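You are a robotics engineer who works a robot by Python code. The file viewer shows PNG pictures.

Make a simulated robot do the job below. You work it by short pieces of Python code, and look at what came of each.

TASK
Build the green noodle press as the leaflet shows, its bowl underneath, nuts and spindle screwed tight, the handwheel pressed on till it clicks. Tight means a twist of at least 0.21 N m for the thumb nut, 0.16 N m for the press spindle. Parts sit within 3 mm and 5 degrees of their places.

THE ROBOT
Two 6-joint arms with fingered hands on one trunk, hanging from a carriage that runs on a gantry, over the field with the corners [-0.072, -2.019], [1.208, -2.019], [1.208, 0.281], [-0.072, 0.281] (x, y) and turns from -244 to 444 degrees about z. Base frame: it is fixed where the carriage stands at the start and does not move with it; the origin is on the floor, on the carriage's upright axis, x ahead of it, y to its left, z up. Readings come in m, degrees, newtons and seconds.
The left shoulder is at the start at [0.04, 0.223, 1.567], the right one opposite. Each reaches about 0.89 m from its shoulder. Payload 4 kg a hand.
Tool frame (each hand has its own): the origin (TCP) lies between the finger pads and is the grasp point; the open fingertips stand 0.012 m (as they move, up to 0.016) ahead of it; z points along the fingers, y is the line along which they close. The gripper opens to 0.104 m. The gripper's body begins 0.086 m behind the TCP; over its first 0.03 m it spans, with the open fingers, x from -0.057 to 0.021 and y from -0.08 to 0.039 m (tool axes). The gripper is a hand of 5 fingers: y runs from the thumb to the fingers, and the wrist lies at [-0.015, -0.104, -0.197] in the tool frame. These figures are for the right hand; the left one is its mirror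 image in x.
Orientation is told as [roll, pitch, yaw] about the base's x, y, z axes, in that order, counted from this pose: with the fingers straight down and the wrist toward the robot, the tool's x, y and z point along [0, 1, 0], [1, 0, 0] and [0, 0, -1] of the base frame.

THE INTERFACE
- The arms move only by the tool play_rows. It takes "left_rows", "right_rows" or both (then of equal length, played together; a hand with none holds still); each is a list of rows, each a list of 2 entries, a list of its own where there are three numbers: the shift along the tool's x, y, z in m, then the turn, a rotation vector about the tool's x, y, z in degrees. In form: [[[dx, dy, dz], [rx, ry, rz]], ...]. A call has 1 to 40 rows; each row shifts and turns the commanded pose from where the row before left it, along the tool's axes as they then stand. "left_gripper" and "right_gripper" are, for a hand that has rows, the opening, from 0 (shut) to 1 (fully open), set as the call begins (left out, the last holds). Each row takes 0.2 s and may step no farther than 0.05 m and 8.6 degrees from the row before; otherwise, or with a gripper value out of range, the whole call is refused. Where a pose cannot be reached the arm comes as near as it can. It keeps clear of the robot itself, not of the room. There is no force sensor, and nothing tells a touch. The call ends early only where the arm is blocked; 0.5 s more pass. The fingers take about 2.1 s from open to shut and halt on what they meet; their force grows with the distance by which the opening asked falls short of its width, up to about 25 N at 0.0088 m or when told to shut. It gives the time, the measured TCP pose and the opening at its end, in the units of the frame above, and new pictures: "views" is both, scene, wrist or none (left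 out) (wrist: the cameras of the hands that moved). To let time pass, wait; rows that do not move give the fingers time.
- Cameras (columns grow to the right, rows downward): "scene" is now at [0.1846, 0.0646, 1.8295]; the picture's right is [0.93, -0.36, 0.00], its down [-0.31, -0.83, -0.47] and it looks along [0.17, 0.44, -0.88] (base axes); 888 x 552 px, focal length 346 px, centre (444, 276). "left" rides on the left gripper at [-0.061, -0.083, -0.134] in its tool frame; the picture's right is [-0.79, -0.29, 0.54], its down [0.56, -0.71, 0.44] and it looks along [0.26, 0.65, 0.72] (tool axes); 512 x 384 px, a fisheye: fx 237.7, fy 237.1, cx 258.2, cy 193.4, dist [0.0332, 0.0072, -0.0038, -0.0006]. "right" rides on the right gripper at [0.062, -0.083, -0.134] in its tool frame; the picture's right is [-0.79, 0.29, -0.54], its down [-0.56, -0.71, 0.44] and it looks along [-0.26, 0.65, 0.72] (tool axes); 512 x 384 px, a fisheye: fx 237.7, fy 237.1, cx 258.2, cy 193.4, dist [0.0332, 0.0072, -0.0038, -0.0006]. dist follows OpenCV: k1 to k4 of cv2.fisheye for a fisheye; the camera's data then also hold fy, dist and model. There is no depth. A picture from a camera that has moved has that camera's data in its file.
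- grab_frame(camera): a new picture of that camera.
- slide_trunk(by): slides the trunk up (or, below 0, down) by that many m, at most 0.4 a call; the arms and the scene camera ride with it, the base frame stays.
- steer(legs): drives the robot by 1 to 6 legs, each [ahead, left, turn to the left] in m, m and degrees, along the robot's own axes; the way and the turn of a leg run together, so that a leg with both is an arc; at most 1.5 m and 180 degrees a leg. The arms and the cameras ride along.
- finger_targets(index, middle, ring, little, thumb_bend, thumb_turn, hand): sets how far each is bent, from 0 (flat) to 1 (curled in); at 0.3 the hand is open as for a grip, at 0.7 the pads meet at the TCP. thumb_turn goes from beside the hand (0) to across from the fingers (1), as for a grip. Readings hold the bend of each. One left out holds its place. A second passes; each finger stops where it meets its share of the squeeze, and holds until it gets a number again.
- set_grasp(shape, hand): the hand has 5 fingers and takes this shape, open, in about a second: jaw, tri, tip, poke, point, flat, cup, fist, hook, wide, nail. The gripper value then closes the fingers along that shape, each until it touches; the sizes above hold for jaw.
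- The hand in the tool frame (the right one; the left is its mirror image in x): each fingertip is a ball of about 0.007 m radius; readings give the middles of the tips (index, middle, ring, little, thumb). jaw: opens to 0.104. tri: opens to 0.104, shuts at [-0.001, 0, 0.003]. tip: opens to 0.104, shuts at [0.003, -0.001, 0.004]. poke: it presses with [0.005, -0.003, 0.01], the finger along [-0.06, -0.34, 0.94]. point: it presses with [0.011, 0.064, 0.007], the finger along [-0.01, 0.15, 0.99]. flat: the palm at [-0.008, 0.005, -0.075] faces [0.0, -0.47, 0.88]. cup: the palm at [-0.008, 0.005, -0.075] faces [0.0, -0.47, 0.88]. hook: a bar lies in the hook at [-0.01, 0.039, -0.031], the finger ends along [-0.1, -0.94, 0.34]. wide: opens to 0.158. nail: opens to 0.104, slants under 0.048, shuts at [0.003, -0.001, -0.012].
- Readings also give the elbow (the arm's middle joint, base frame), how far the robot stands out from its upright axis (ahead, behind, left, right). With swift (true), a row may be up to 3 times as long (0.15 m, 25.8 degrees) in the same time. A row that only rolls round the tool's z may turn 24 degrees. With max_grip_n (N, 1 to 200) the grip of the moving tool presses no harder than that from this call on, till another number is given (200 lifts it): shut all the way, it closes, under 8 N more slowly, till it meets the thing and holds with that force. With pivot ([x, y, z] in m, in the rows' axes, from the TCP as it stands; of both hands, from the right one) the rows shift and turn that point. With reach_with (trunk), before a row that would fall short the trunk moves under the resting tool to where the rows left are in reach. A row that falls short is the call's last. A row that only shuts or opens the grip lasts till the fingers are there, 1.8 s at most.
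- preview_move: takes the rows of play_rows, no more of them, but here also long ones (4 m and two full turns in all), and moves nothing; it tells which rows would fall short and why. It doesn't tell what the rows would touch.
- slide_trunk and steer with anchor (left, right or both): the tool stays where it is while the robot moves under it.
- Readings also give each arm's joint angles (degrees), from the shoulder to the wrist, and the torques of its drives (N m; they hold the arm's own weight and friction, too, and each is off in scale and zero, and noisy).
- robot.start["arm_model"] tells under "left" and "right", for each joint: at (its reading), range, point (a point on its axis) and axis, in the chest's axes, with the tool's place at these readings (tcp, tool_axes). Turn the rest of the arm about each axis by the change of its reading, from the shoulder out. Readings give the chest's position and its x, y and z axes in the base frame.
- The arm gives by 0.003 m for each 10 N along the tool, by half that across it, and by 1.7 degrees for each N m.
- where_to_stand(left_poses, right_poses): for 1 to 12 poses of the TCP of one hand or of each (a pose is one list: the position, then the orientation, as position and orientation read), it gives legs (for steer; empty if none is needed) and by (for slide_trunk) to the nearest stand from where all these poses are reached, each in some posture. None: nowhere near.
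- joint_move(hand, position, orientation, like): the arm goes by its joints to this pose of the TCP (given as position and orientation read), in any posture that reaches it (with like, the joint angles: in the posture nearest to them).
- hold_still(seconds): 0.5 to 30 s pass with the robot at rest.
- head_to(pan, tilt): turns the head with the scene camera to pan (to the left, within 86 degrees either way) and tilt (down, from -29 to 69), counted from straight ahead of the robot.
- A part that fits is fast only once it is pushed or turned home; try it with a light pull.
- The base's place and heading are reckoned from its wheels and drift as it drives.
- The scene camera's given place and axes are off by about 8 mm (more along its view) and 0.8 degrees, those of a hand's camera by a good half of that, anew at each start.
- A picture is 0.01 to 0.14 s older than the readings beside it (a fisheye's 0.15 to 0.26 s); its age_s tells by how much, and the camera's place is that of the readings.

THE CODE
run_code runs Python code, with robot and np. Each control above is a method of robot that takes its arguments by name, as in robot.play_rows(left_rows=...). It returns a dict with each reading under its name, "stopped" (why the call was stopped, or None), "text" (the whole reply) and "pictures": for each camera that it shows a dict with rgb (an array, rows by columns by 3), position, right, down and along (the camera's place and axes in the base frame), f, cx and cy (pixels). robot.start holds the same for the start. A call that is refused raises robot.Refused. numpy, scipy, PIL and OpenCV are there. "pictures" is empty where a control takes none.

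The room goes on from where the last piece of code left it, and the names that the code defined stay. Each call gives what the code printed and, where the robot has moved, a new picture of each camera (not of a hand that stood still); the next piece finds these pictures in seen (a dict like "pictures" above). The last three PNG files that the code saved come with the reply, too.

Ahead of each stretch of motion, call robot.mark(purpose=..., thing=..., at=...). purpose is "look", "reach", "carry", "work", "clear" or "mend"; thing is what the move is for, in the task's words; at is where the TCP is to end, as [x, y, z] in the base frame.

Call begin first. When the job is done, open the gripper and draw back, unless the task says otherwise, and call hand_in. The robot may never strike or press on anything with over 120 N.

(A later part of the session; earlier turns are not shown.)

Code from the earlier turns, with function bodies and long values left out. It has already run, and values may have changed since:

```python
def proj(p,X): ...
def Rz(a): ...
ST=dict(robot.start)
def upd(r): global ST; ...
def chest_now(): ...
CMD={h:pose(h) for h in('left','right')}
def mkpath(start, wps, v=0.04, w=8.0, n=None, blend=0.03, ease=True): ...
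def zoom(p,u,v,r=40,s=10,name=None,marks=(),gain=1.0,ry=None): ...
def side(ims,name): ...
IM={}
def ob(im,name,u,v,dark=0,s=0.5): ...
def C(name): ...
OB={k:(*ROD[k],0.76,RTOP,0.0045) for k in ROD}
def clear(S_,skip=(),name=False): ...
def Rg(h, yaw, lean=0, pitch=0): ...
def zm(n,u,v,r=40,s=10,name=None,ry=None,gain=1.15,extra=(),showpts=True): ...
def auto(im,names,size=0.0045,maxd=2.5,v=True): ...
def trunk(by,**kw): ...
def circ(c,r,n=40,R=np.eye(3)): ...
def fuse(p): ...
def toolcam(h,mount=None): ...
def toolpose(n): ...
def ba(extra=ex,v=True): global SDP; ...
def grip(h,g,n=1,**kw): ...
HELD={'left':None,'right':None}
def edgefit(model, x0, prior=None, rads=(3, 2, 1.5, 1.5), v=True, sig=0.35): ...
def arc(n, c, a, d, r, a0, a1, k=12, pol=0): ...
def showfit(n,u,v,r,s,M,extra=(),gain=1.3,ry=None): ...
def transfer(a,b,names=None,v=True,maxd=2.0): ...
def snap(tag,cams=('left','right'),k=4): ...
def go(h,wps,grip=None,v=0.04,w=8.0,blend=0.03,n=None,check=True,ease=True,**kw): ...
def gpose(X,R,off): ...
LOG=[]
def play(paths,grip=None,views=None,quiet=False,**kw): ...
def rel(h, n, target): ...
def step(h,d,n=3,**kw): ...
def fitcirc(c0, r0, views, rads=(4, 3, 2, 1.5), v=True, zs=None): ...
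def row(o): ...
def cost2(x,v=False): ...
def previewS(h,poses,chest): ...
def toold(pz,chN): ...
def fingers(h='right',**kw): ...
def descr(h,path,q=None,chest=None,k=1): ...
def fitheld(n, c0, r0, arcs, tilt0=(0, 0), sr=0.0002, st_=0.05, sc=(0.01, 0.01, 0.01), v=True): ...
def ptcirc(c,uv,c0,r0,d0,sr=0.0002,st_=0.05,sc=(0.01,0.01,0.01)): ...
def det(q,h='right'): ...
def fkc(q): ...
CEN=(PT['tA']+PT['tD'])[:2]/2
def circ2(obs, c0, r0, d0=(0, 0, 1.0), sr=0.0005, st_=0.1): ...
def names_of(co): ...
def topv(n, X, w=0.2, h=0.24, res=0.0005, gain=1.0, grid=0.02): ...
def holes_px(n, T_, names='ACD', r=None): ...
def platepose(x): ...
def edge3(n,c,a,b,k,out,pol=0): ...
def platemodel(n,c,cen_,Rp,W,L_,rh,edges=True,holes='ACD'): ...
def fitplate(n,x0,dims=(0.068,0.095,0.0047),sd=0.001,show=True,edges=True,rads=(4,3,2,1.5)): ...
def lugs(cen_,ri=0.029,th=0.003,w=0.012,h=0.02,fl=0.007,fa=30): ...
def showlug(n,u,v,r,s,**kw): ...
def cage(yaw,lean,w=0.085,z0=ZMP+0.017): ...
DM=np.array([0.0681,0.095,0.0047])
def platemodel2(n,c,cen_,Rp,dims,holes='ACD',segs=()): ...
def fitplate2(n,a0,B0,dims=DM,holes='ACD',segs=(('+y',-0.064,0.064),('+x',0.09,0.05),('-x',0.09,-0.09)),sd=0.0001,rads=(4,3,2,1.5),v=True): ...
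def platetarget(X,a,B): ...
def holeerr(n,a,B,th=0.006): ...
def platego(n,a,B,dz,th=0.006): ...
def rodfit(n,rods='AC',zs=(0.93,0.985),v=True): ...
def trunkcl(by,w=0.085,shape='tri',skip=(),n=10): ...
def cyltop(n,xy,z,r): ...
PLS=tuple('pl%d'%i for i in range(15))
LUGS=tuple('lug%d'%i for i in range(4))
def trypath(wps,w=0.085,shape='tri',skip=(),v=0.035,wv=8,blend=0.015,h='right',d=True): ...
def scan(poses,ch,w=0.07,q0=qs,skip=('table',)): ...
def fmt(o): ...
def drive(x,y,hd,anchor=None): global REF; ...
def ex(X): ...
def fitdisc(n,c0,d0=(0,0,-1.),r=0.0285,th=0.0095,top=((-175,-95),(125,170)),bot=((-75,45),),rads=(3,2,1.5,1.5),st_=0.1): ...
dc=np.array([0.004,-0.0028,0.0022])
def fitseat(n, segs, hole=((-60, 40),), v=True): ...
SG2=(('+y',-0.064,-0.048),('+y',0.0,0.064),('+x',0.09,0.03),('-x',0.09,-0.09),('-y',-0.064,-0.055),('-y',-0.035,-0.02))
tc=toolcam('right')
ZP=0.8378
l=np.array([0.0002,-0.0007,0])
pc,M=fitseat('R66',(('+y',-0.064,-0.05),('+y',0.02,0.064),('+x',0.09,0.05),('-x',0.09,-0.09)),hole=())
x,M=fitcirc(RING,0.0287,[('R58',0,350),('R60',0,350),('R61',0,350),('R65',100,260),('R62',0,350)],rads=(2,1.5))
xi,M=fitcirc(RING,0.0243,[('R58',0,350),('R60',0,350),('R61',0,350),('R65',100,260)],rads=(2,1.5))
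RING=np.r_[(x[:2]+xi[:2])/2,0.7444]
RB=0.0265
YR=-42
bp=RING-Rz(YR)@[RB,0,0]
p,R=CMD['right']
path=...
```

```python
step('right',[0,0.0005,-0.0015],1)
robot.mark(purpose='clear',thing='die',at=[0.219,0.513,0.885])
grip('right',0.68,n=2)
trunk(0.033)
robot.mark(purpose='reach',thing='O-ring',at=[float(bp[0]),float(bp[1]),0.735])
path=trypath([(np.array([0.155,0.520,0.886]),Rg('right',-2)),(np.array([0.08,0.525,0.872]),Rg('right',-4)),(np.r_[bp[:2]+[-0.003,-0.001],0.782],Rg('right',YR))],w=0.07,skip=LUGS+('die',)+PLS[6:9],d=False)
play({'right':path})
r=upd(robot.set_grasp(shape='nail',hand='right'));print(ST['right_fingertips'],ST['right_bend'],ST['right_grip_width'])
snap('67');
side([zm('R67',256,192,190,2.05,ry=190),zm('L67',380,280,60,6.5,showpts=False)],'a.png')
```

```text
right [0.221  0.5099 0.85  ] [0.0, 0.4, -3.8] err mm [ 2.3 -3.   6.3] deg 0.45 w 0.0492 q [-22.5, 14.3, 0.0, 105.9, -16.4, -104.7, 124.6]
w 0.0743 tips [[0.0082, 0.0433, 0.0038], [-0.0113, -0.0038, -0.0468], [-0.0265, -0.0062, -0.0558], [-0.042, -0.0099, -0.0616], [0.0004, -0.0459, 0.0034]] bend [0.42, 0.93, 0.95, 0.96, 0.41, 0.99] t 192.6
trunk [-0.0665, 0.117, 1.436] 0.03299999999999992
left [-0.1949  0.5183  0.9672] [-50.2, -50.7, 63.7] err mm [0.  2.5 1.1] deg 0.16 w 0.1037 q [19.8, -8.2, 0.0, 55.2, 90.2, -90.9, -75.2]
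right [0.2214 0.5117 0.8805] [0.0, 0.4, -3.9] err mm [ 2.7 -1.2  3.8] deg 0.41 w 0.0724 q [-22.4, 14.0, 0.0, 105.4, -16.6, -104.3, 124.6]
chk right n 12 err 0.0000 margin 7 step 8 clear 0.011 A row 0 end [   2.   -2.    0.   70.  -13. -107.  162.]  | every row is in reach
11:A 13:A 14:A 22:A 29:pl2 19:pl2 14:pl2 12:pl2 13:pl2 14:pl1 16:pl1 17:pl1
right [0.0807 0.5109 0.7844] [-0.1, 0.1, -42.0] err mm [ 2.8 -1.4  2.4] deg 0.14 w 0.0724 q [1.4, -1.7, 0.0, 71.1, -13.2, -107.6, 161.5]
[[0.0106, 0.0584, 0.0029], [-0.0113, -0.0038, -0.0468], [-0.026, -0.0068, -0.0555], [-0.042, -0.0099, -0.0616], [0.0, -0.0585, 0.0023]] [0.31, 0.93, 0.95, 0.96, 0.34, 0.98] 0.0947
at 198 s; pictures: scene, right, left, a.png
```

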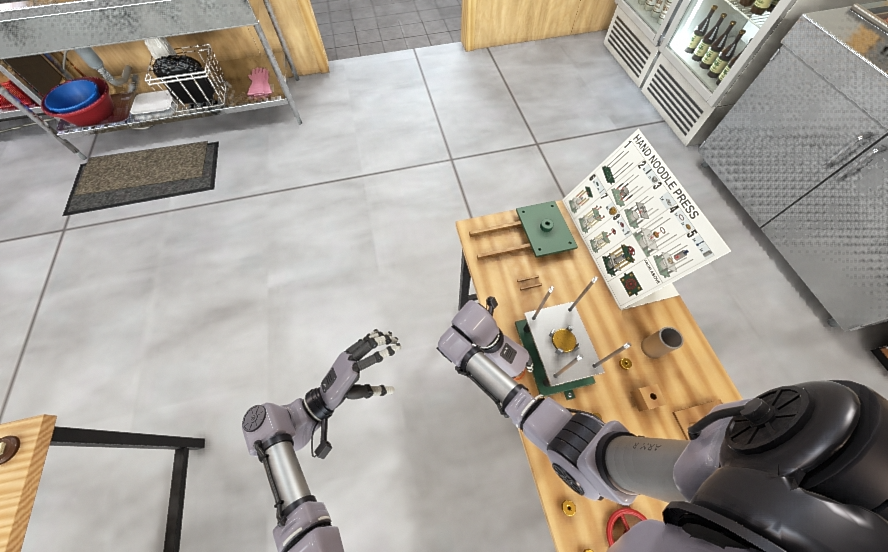

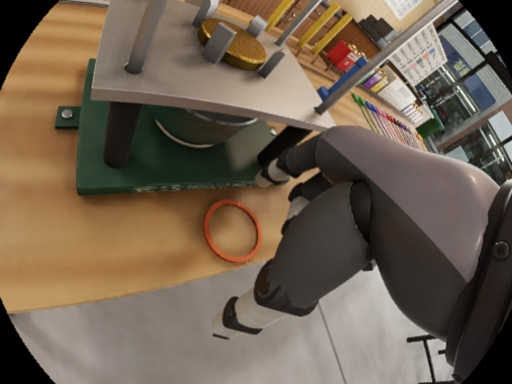

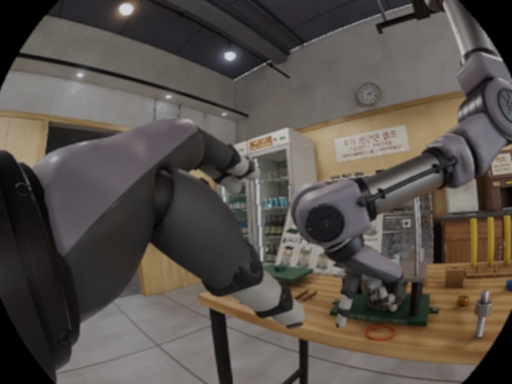

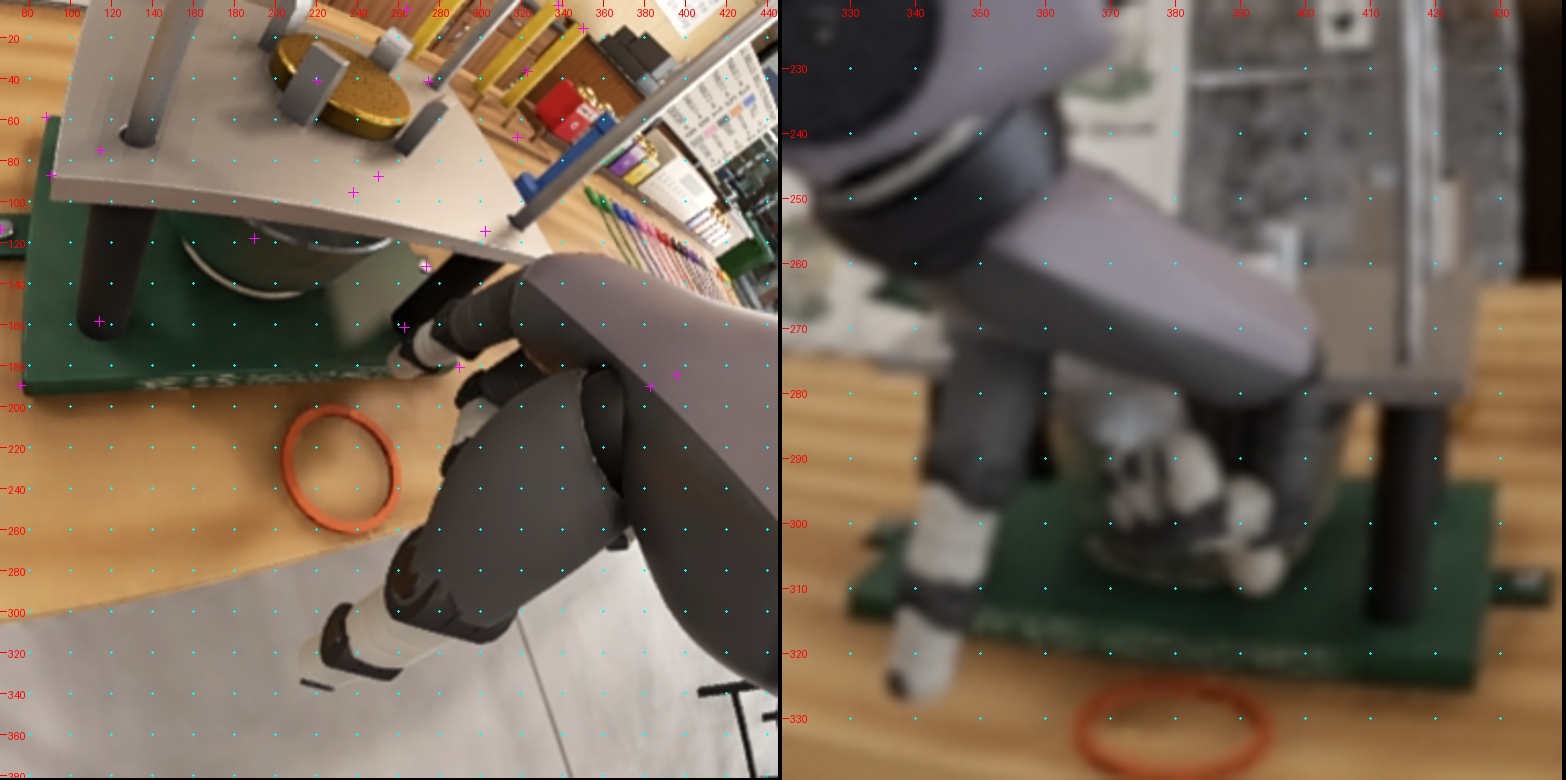

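```python
ob('R67','pC',91.3,87.0);ob('R67','sL',67,114.2,s=0.7);ob('R67','sR',272.5,131.3,s=0.7);ob('R67','bC',77.3,189.5,s=0.8);transfer('L61','L67');ba(ex,v=False)
x,M=fitcirc(np.r_[RING[:2],0.743],0.029,[('R58',0,350),('R60',0,350),('R61',0,350),('R67',100,260),('R62',100,260)],rads=(2,1.5))
print(toolpose('R67')[0]-CMD['right'][0])
RR=Rg('right',YR)
tg=rel('right','R67',gpose(np.r_[bp[:2],0.762],RR,[0.003,-0.001,0]))
go('right',[tg],grip=0.155,n=8,max_grip_n=200)
print(ST['right_fingertips'],ST['right_bend'],ST['right_grip_width'])
snap('68');side([zm('R68',260,240,65,6,showpts=False),zm('L68',372,312,35,11.2,showpts=False)],'a.png')
```

```text
L67 bC(-0.7,-0.0) bA(-0.3,0.4) blk(-0.5,0.0) y1(-0.2,-0.0)
fit mm [100.79 495.9  743.71  29.06] sd [0.05 0.08 0.24 0.06] rms 0.7
[ 0.0022 -0.0019  0.0038]
right [0.079  0.5106 0.7615] [-0.1, 0.1, -42.0] err mm [ 1.6 -1.6  3.3] deg 0.18 w 0.0206 q [3.2, -1.6, 0.0, 64.3, -12.9, -102.8, 162.6]
[[0.0068, 0.0142, -0.0123], [-0.0113, -0.0038, -0.0468], [-0.026, -0.0068, -0.0555], [-0.0423, -0.0103, -0.0609], [0.0008, -0.0189, -0.0134]] [0.73, 0.93, 0.95, 0.96, 0.5, 1.0] 0.0206
at 202 s; pictures: scene, right, a.png
```

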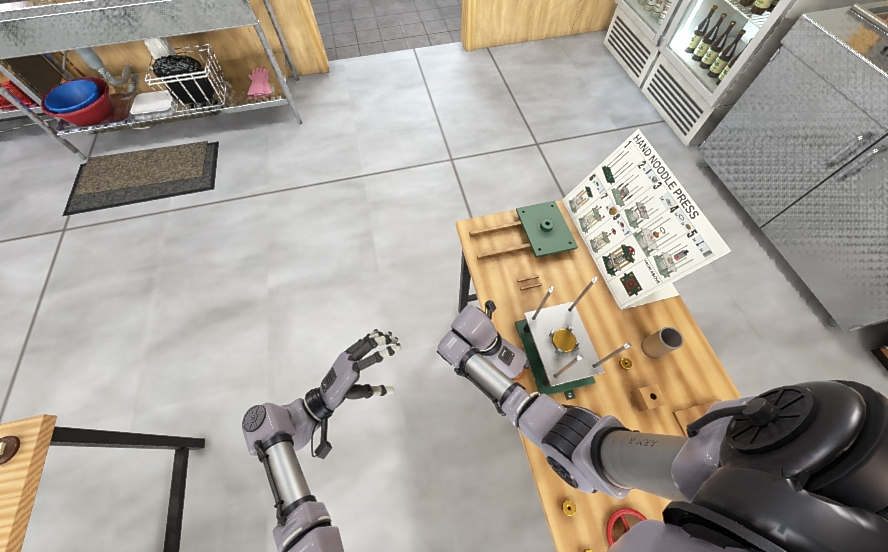

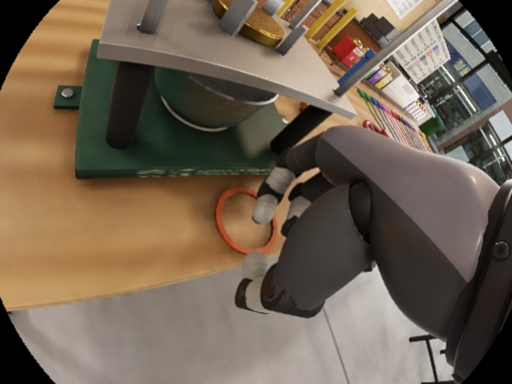

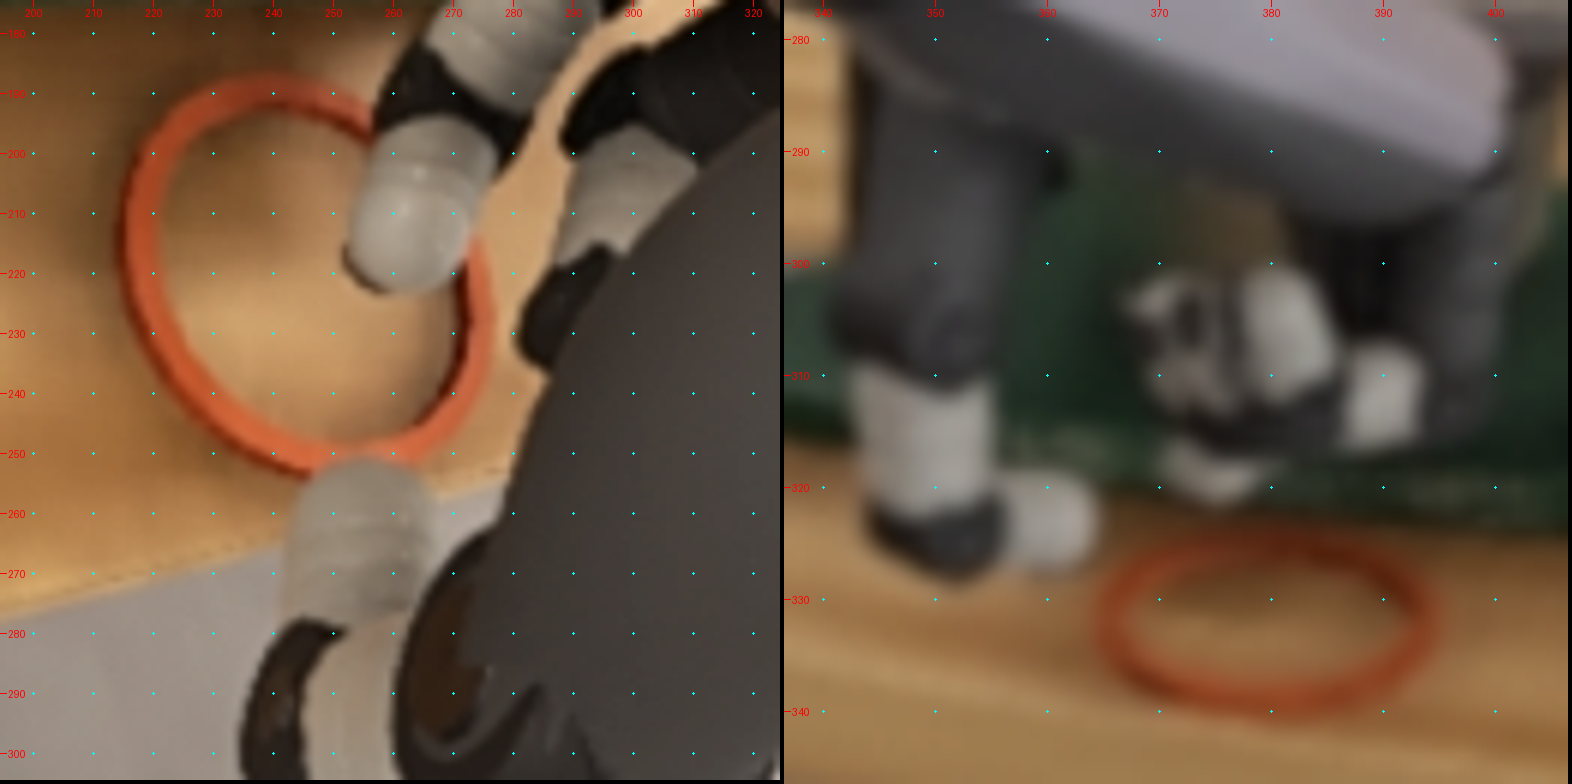

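```python
transfer('R67','R68');ba(ex,v=False);p,R=toolpose('R68');RING=np.array([0.1008,0.4959,0.7437])
a0=R.T@(RING-p);cr,dr_,M=fitheld('R68',a0,0.0291,[(-110,-60),(60,75),(150,185)],sr=0.0001,st_=0.002,sc=(0.002,0.002,0.0005));print(a0,cr)
mid=np.array([0.0036,-0.002,-0.0128]);u=np.array([0.17,1,0]);u/=np.linalg.norm(u)
# band point that lies along the pinch line, 1.5 mm to the inside
bt_=cr-u*(0.027-0.0015);d=R@(bt_-mid);print('shift',d)
tgz=(0.7410+0.007+0.004)-(p+R@mid)[2]
p0,R0_=CMD['right'];tg=(p0+[d[0],d[1],tgz],R0_);print(tg[0])
go('right',[(tg[0]+[0,0,0.008],R0_),tg],grip=0.105,n=4,blend=0.003)
print(ST['right_fingertips'],ST['right_grip_width'])
snap('69');transfer('R68','R69');ba(ex,v=False);p,R=toolpose('R69');T_=np.array(ST['right_fingertips'])
for i in(0,4): X=p+R@T_[i];print(X,'r',np.linalg.norm((X-RING)[:2]))
side([zm('R69',260,235,55,7.1,showpts=False),zm('L69',372,322,30,13,showpts=False)],'a.png')
```

```text
R68 sL(-0.4,0.8) sR(0.2,1.0) bC(-0.2,1.9)
fit mm [ 2.96 27.96 19.72 29.05  0.02  0.02] sd [0.21 0.41 0.43 0.09 0.2  0.2 ] rms 0.97
[0.0033 0.0264 0.0196] [0.003  0.028  0.0197]
shift [ 0.0003 -0.0069 -0.0325]
[0.0777 0.5053 0.7341]
right [0.0779 0.5034 0.7392] [-0.1, 0.0, -42.0] err mm [ 0.2 -1.9  5.1] deg 0.14 w 0.0103 q [4.4, -2.0, 0.0, 57.8, -12.9, -97.8, 164.0]
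[[0.0073, 0.0106, -0.0115], [-0.0113, -0.0038, -0.0468], [-0.026, -0.0068, -0.0555], [-0.0425, -0.0102, -0.0622], [0.0002, -0.0135, -0.013]] 0.0103
R69
[0.0912 0.502  0.7505] r 0.01139981056582888
[0.0685 0.5128 0.752 ] r 0.03647189754319698
at 203 s; pictures: scene, right, a.png
```

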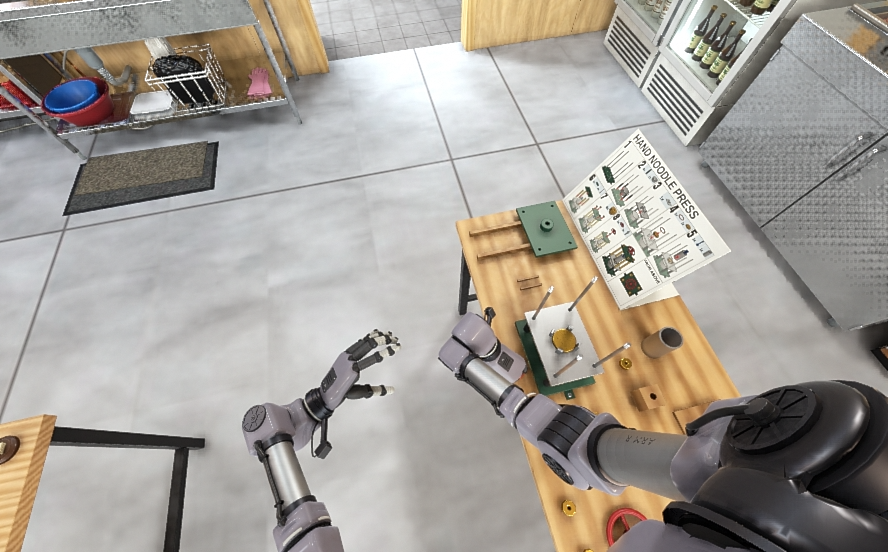

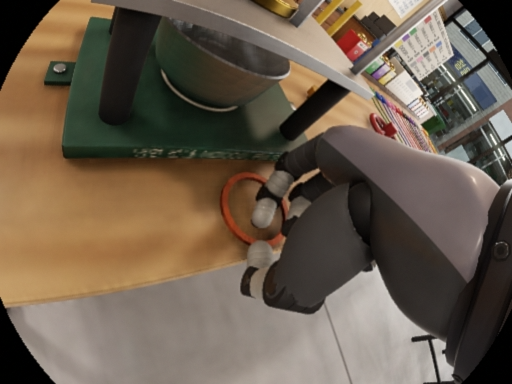

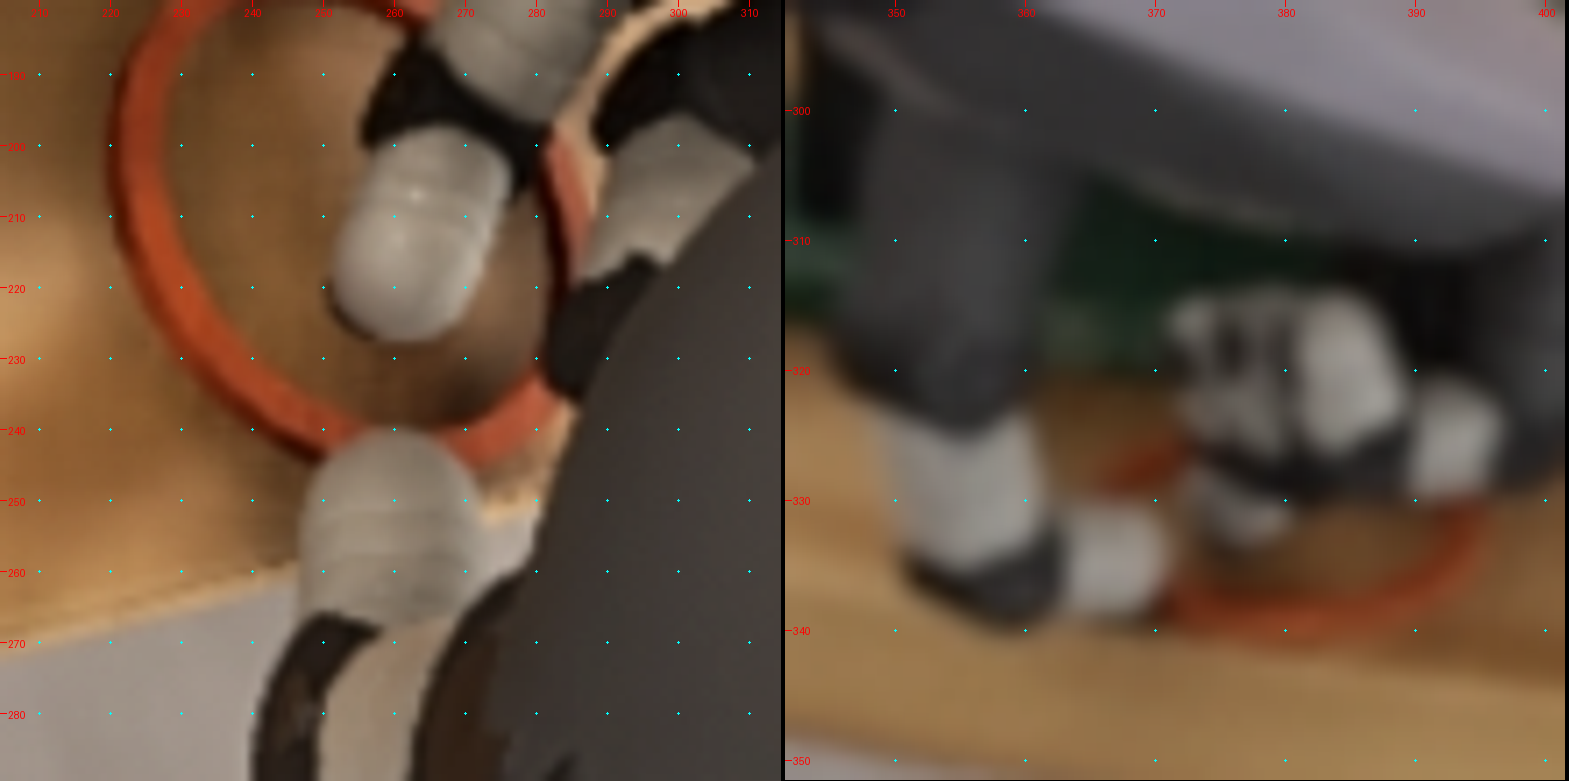

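```python
a0=R.T@(RING-p);cr,dr_,M=fitheld('R69',a0,0.0291,[(-110,-60),(-200,-175)],sr=0.0001,st_=0.002,sc=(0.002,0.002,0.001));print(a0,cr)
side([zm('R69',61,69,12,16),zm('R69',64,151,12,16),zoom(IM['R69'],255,210,48,8,marks=[proj(tc,circ(cr,0.0291)),proj(tc,circ(cr,0.0247))]+[m[1] for m in M]),zm('R68',67,94,12,16)],'a.png')
for i in(0,4): print(np.linalg.norm((T_[i]-cr)[:2]),T_[i]-cr)
```

```text
fit mm [ 8.76 23.25 -4.57 29.08 -0.03  0.01] sd [0.3  0.92 0.81 0.1  0.2  0.2 ] rms 0.86
[ 0.0093  0.0218 -0.0047] [ 0.0088  0.0232 -0.0046]
0.012729210100663666 [-0.0015 -0.0126 -0.0069]
0.03772897816352551 [-0.0086 -0.0367 -0.0084]
at 203 s; pictures: a.png
```

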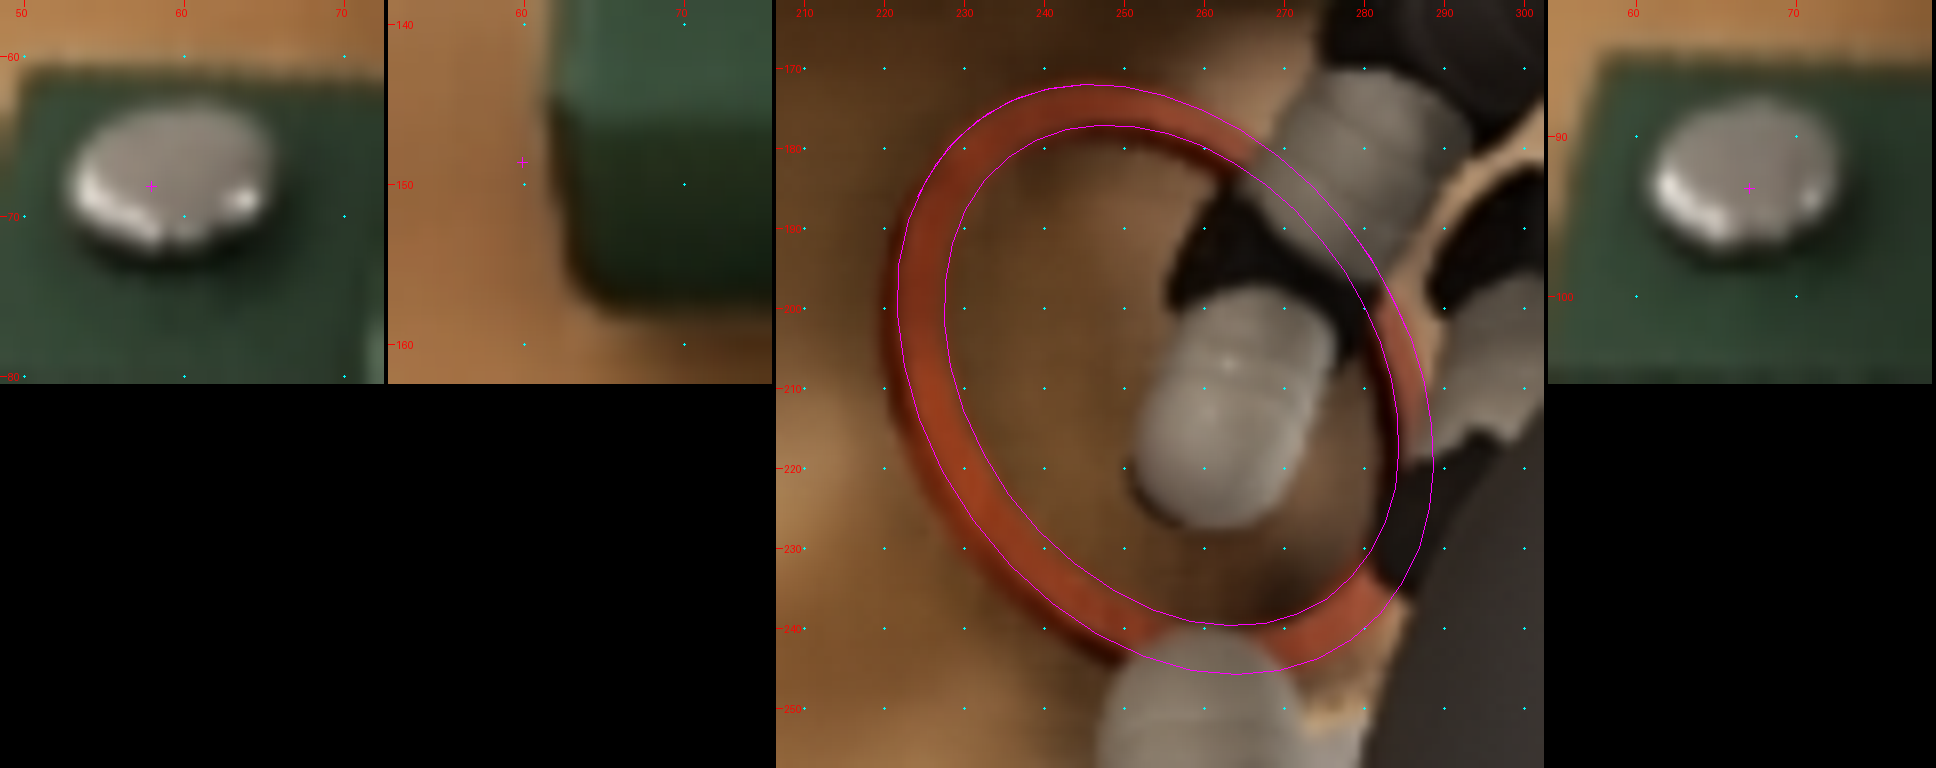

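```python
print(ST['right_joint torques'],LOG[-2]['tq'])
p0,R0_=CMD['right'];l=-(R@u)*0.002;l[2]=0
play({'right':[(p0+l,R0_),(p0+l-[0,0,0.0025],R0_),(p0+l-[0,0,0.005],R0_)]});print(ST['right_joint torques'],ST['right_fingertips'])
snap('70');a0=cr+u*0.002-[0,0,0.004];cr,dr_,M=fitheld('R70',a0,0.0291,[(-110,-60),(-200,-175)],sr=0.0001,st_=0.002,sc=(0.002,0.002,0.001));T_=np.array(ST['right_fingertips'])
for i in(0,4): print(np.linalg.norm((T_[i]-cr)[:2]),T_[i]-cr)
side([zm('R70',260,225,50,7.8,showpts=False),zm('L70',372,322,30,13,showpts=False)],'a.png')
```

```text
[7.86, 0.05, -0.39, 5.46, -0.92, -0.5, 0.34] [ 7.59  1.21  0.15  6.23 -1.07 -0.66  0.38]
right [0.0765 0.5059 0.7348] [-0.1, 0.1, -42.0] err mm [ 0.5 -0.5  5.7] deg 0.18 w 0.0112 q [5.4, -2.0, 0.0, 55.8, -12.9, -96.7, 164.3]
[6.83, 0.59, -0.21, 4.27, -0.85, 0.11, 0.36] [[0.0073, 0.0106, -0.0115], [-0.0113, -0.0038, -0.0468], [-0.026, -0.0068, -0.0555], [-0.0425, -0.0102, -0.0622], [0.0002, -0.0135, -0.013]]
fit mm [ 8.78 24.86 -8.54 29.1   0.   -0.  ] sd [0.28 0.95 0.8  0.1  0.2  0.2 ] rms 0.48
0.01433767156961789 [-0.0015 -0.0143 -0.003 ]
0.039308541827199554 [-0.0086 -0.0384 -0.0045]
at 204 s; pictures: scene, right, a.png
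```

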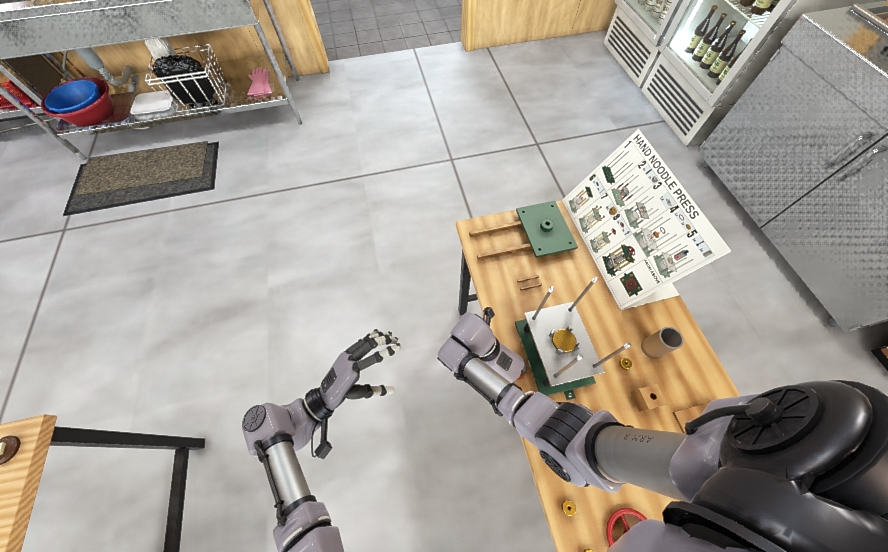

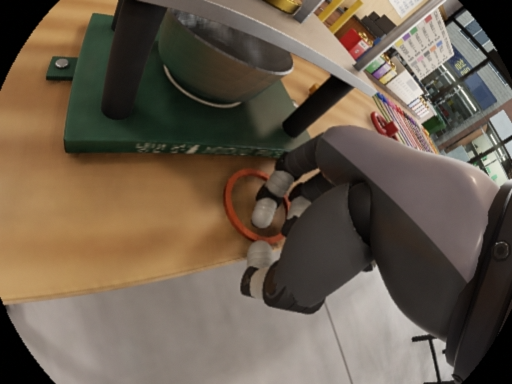

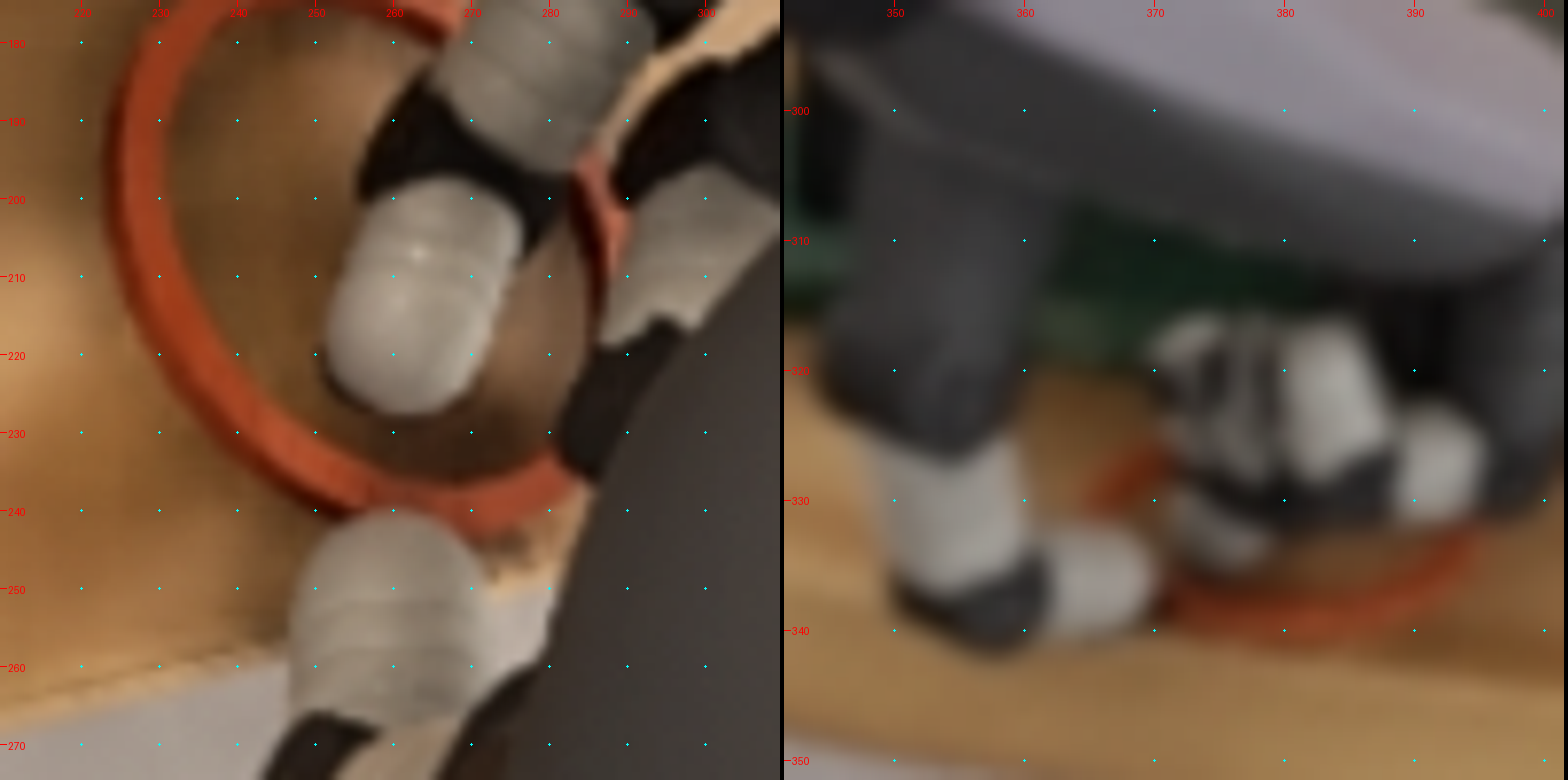

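```python
grip('right',0.0,n=1,max_grip_n=5)
robot.mark(purpose='carry',thing='O-ring',at=[0.191,0.513,0.843])
p0,R0_=CMD['right'];play({'right':[(p0+[0,0,d],R0_) for d in(0.005,0.013,0.021,0.027)]});print(ST['right_fingertips'],ST['right_grip_width'])
snap('71')
side([zm('R71',260,215,60,6.5,showpts=False),zm('L71',372,318,30,13,showpts=False)],'a.png')
```

```text
w 0.0013 tips [[0.0063, 0.0059, -0.0123], [-0.0113, -0.0038, -0.0468], [-0.026, -0.0068, -0.0555], [-0.0425, -0.0102, -0.0622], [0.0006, -0.0088, -0.0133]] bend [0.75, 0.93, 0.95, 0.96, 0.55, 1.0] t 204.9
right [0.078  0.5048 0.7619] [-0.1, 0.1, -42.0] err mm [ 2.  -1.6  5.8] deg 0.18 w 0.0002 q [2.4, -2.2, 0.0, 65.0, -13.3, -102.8, 162.8]
[[0.0054, 0.0049, -0.0128], [-0.0101, -0.0027, -0.0556], [-0.0281, -0.0057, -0.0637], [-0.0425, -0.0087, -0.068], [0.0006, -0.0088, -0.0133]] 0.0002
at 206 s; pictures: scene, right, a.png
```

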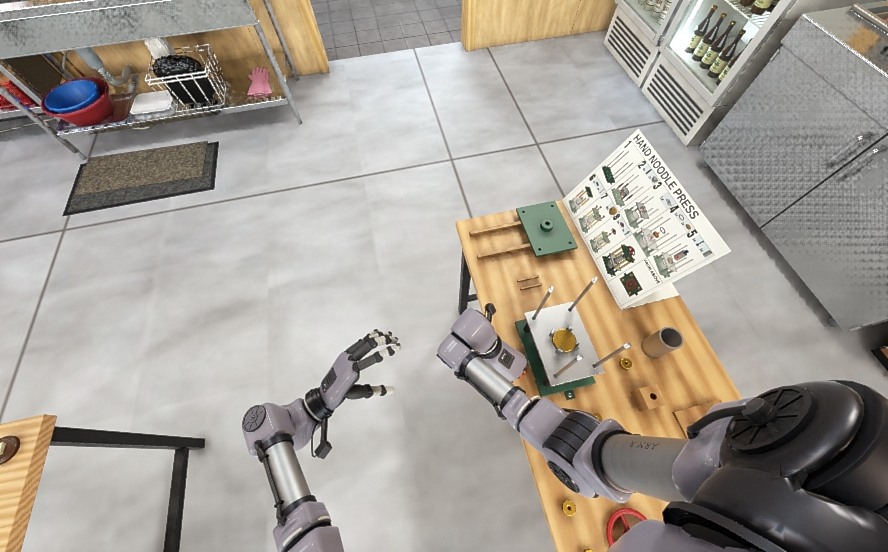

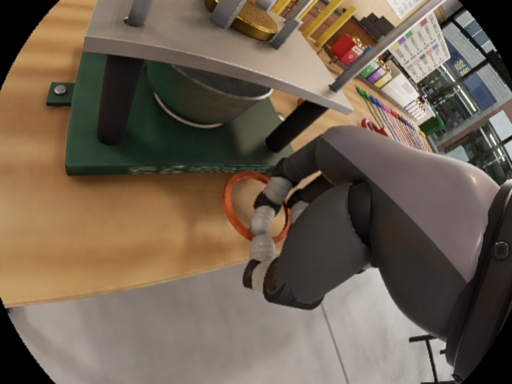

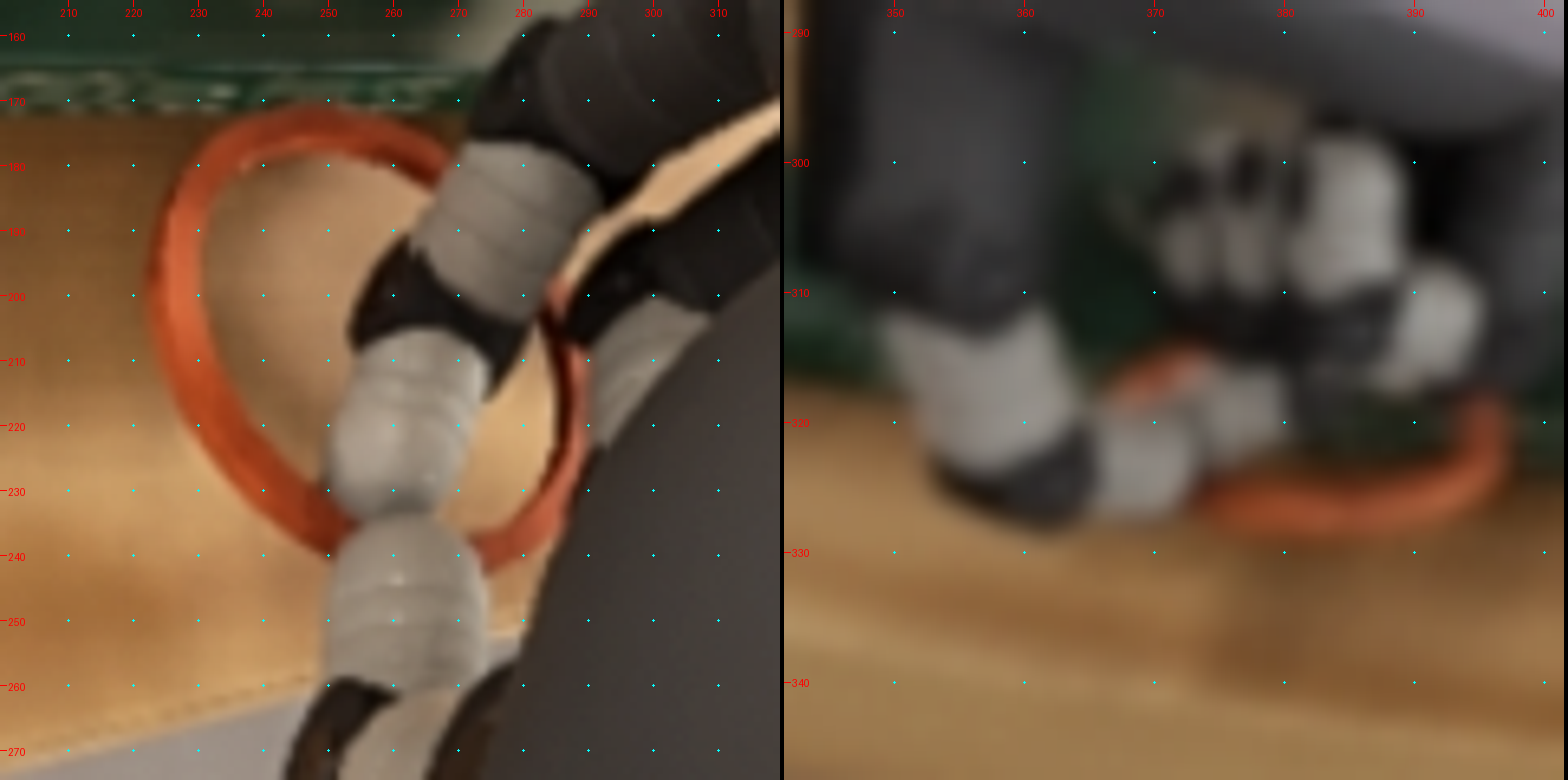

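```python
transfer('R68','R71');transfer('L67','L71');ba(ex,v=False);p,R=toolpose('R71');cR,cL=C('R71'),C('L71')
def ringfit(nR,nL,c0,d0,arcsR=((-110,-62),(-200,-178),(40,60)),arcsL=((-20,70),)):
    cR=C(nR);cL=C(nL) if nL else None;p,R=toolpose(nR)
    def dd(x): d=np.array([x[3]*10,x[4]*10,1.]);return d/np.linalg.norm(d)
    def model(x):
        d=dd(x);M=[]
        M+=arc(nR,cR,x[:3],d,0.0291,-115,-90,6)+arc(nR,cR,x[:3]-d*0.003,d,0.0291,-80,30,16)+arc(nR,cR,x[:3],d,0.0247,-70,30,14,pol=0)
        M+=arc(nR,cR,x[:3],d,0.0291,110,135,6)
        return M
    x=edgefit(model,np.r_[c0,0,0],prior=lambda y:np.r_[(y[:3]-c0)/0.002,y[3:5]*10/0.05],rads=(2,1.5,1.5));return x[:3],dd(x),model(x)
uR=np.array([(150,290),(185,180),(250,120),(320,104),(400,125),(590,400),(575,500),(530,560),(180,420),(240,505)])/6.5+[199.4,154.5]
uL=np.array([(1505,430),(1470,495),(1400,527),(1320,536),(1240,532)])
uL=np.c_[350+(uL[:,0]-894)/13,290+(uL[:,1]-32)/13]
cb,db,rb,PP=circ2([(cR,uR,0.7),(cL,uL,0.8)],p+R@cr,0.0291,sr=0.0002)
rgc=R.T@(cb-p);print(rgc)
side([zoom(IM['R71'],260,210,55,7.1,marks=[proj(cR,PP)]),zoom(IM['L71'],375,318,30,13,marks=[proj(cL,PP)])],'a.png')
```

```text
R71 sL(0.7,-0.4) sR(-0.4,-0.7) bC(1.1,-0.7)
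L71 bC(-0.3,0.1) bA(-0.5,0.2) blk(-0.2,0.2) y1(-0.4,0.2)
circle [100.  494.4 766.9  29.3] tilt [-2.5  1.6] sd [0.5 0.7 0.8 0.2] rms 0.45
[ 0.0077  0.0241 -0.0047]
at 206 s; pictures: a.png
```

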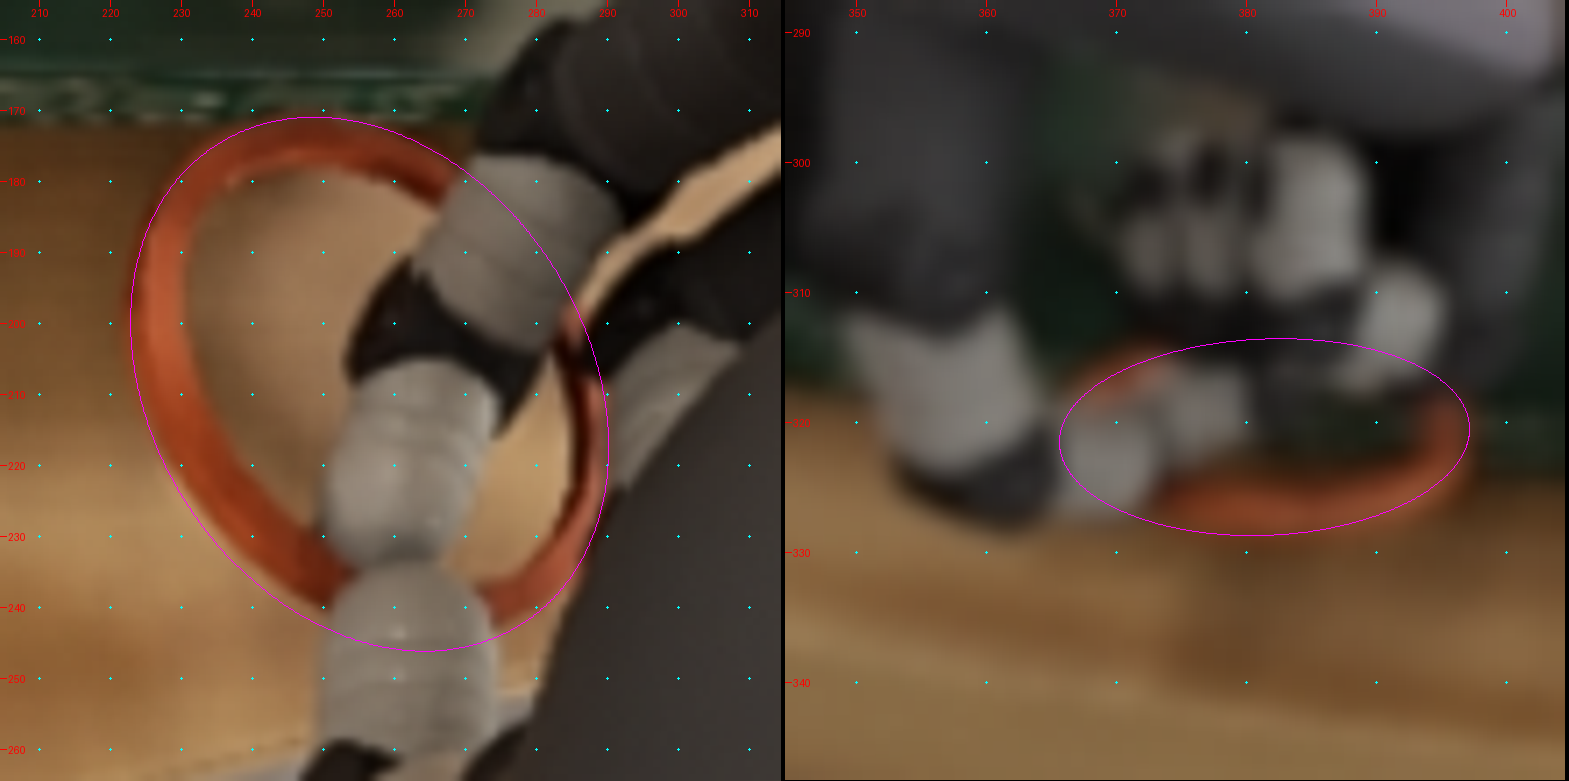

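```python
rgc=np.array([0.0077,0.0238,-0.0056]);RC=Rg('right',-12)
HELD['right']=np.array([[rgc[0]+0.027*np.cos(a),rgc[1]+0.027*np.sin(a),rgc[2],0.003] for a in np.linspace(0,6.28,24)])
tg=gpose(np.r_[CEN,0.877],RC,rgc);tg=(tg[0]-[0.002,-0.0015,0.0035],tg[1]);print(tg[0])
path=trypath([(np.array([0.072,0.512,0.80]),Rg('right',-32)),(np.array([0.078,0.522,0.866]),Rg('right',-12)),(np.array([0.14,0.521,0.872]),RC),tg],w=0.02,skip=LUGS+('die',),v=0.03)
print(min(clear(np.c_[HELD['right'][:,:3]@R_.T+p_,HELD['right'][:,3]],('table',)) for p_,R_ in mkpath(CMD['right'],path,0.005,3,blend=0,ease=False)))
```

```text
[0.1911 0.5152 0.8679]
chk right n 11 err 0.0000 margin 6 step 9 clear 0.010 A row 7 end [ -16.    9.    0.  100.  -19. -108.  130.] held 0.016 pl2 row 3 | every row is in reach
13:table 28:pl2 27:pl2 36:pl2 44:pl2 28:pl2 15:A 9:A 13:A 13:A 13:A
[0.075 0.508 0.767] [  0.  -0. -40.] [   2.   -3.   66.  -15. -103.  161.]
[0.073 0.51  0.788] [  0.  -0. -35.] [   0.   -4.   72.  -19. -106.  155.]
[0.073 0.514 0.814] [  0.   0. -28.] [  -2.   -5.   78.  -25. -108.  147.]
[0.075 0.518 0.838] [  0.   0. -21.] [  -4.   -6.   84.  -30. -109.  138.]
[0.08  0.521 0.861] [  0.   0. -13.] [  -6.   -6.   90.  -34. -109.  129.]
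[0.105 0.522 0.869] [  0.   0. -12.] [  -8.   -3.   93.  -32. -109.  127.]
[0.132 0.521 0.871] [  0.   0. -12.] [ -11.    0.   96.  -28. -109.  127.]
[0.159 0.519 0.87 ] [  0.   0. -12.] [ -13.    4.   98.  -24. -109.  128.]
[0.18  0.516 0.869] [  0.   0. -12.] [ -15.    8.   99.  -21. -109.  129.]
[0.189 0.515 0.868] [  0.   0. -12.] [ -16.    9.  100.  -19. -108.  129.]
[0.191 0.515 0.868] [  0.   0. -12.] [ -16.    9.  100.  -19. -108.  130.]
0.006500000000000064
at 206 s; pictures: scene
```

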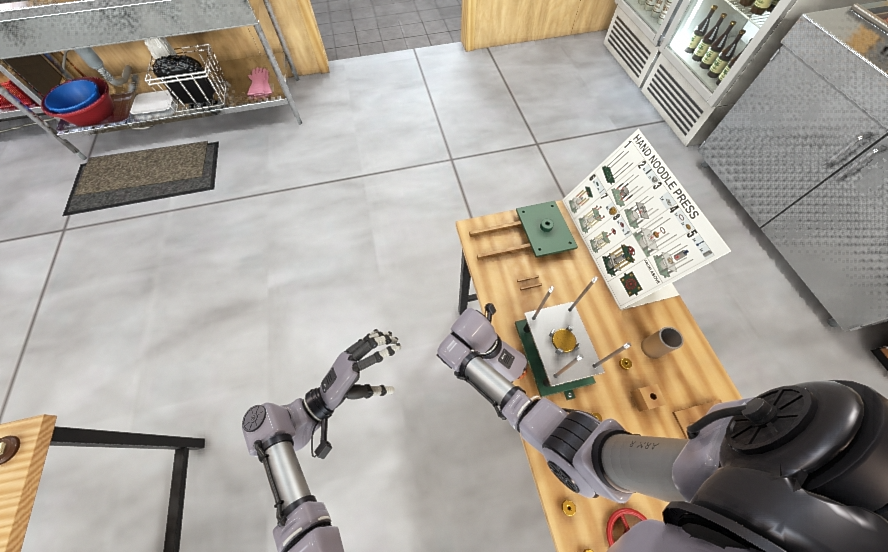

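```python
path=trypath([(np.array([0.072,0.512,0.80]),Rg('right',-32)),(np.array([0.078,0.526,0.868]),Rg('right',-12)),(np.array([0.155,0.526,0.873]),RC),tg],w=0.02,skip=LUGS+('die',),v=0.03,d=False)
play({'right':path})
snap('72');transfer('L71','L72');auto('R72',['gA','gB'],maxd=3);ba(ex,v=False);tc=toolcam('right')
pc,M=fitseat('R72',(('+y',-0.064,-0.05),('+y',0.0,0.064),('+x',0.09,0.03),('-x',0.09,-0.09)),hole=());p,R=toolpose('R72')
print('plate',pc,'diff',(p+R@rgc-pc)*1e3)
side([showfit('R72',200,225,120,3.3,M,extra=[proj(tc,circ(rgc,0.0291))]),zm('L72',380,250,35,11.2,showpts=False)],'a.png')
```

```text
chk right n 11 err 0.0000 margin 5 step 9 clear 0.014 table row 0 end [ -16.    9.    0.  100.  -19. -108.  130.] held 0.017 pl2 row 3 | every row is in reach
13:table 28:pl2 27:pl2 36:pl2 45:pl2 29:pl2 18:A 15:A 15:A 14:A 13:A
right [0.1934 0.5138 0.8709] [-0.3, 0.3, -12.0] err mm [ 2.3 -1.4  3. ] deg 0.42 w 0.0001 q [-16.8, 9.8, 0.0, 100.9, -18.0, -108.7, 129.6]
L72 bC(-0.2,0.1) bA(-0.7,0.1) blk(-0.5,0.1) y1(-0.2,0.2)
R72 gA(0.9,-0.2) gB(0.7,-0.1)
fit mm [ 0.23  0.67  0.87  0.7  22.  ] sd [0.09 0.1  0.43 0.1  0.3 ] rms 0.8
plate [0.2183 0.517  0.8387] diff [-0.1875 -0.3319 38.4397]
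at 209 s; pictures: scene, right, a.png
```

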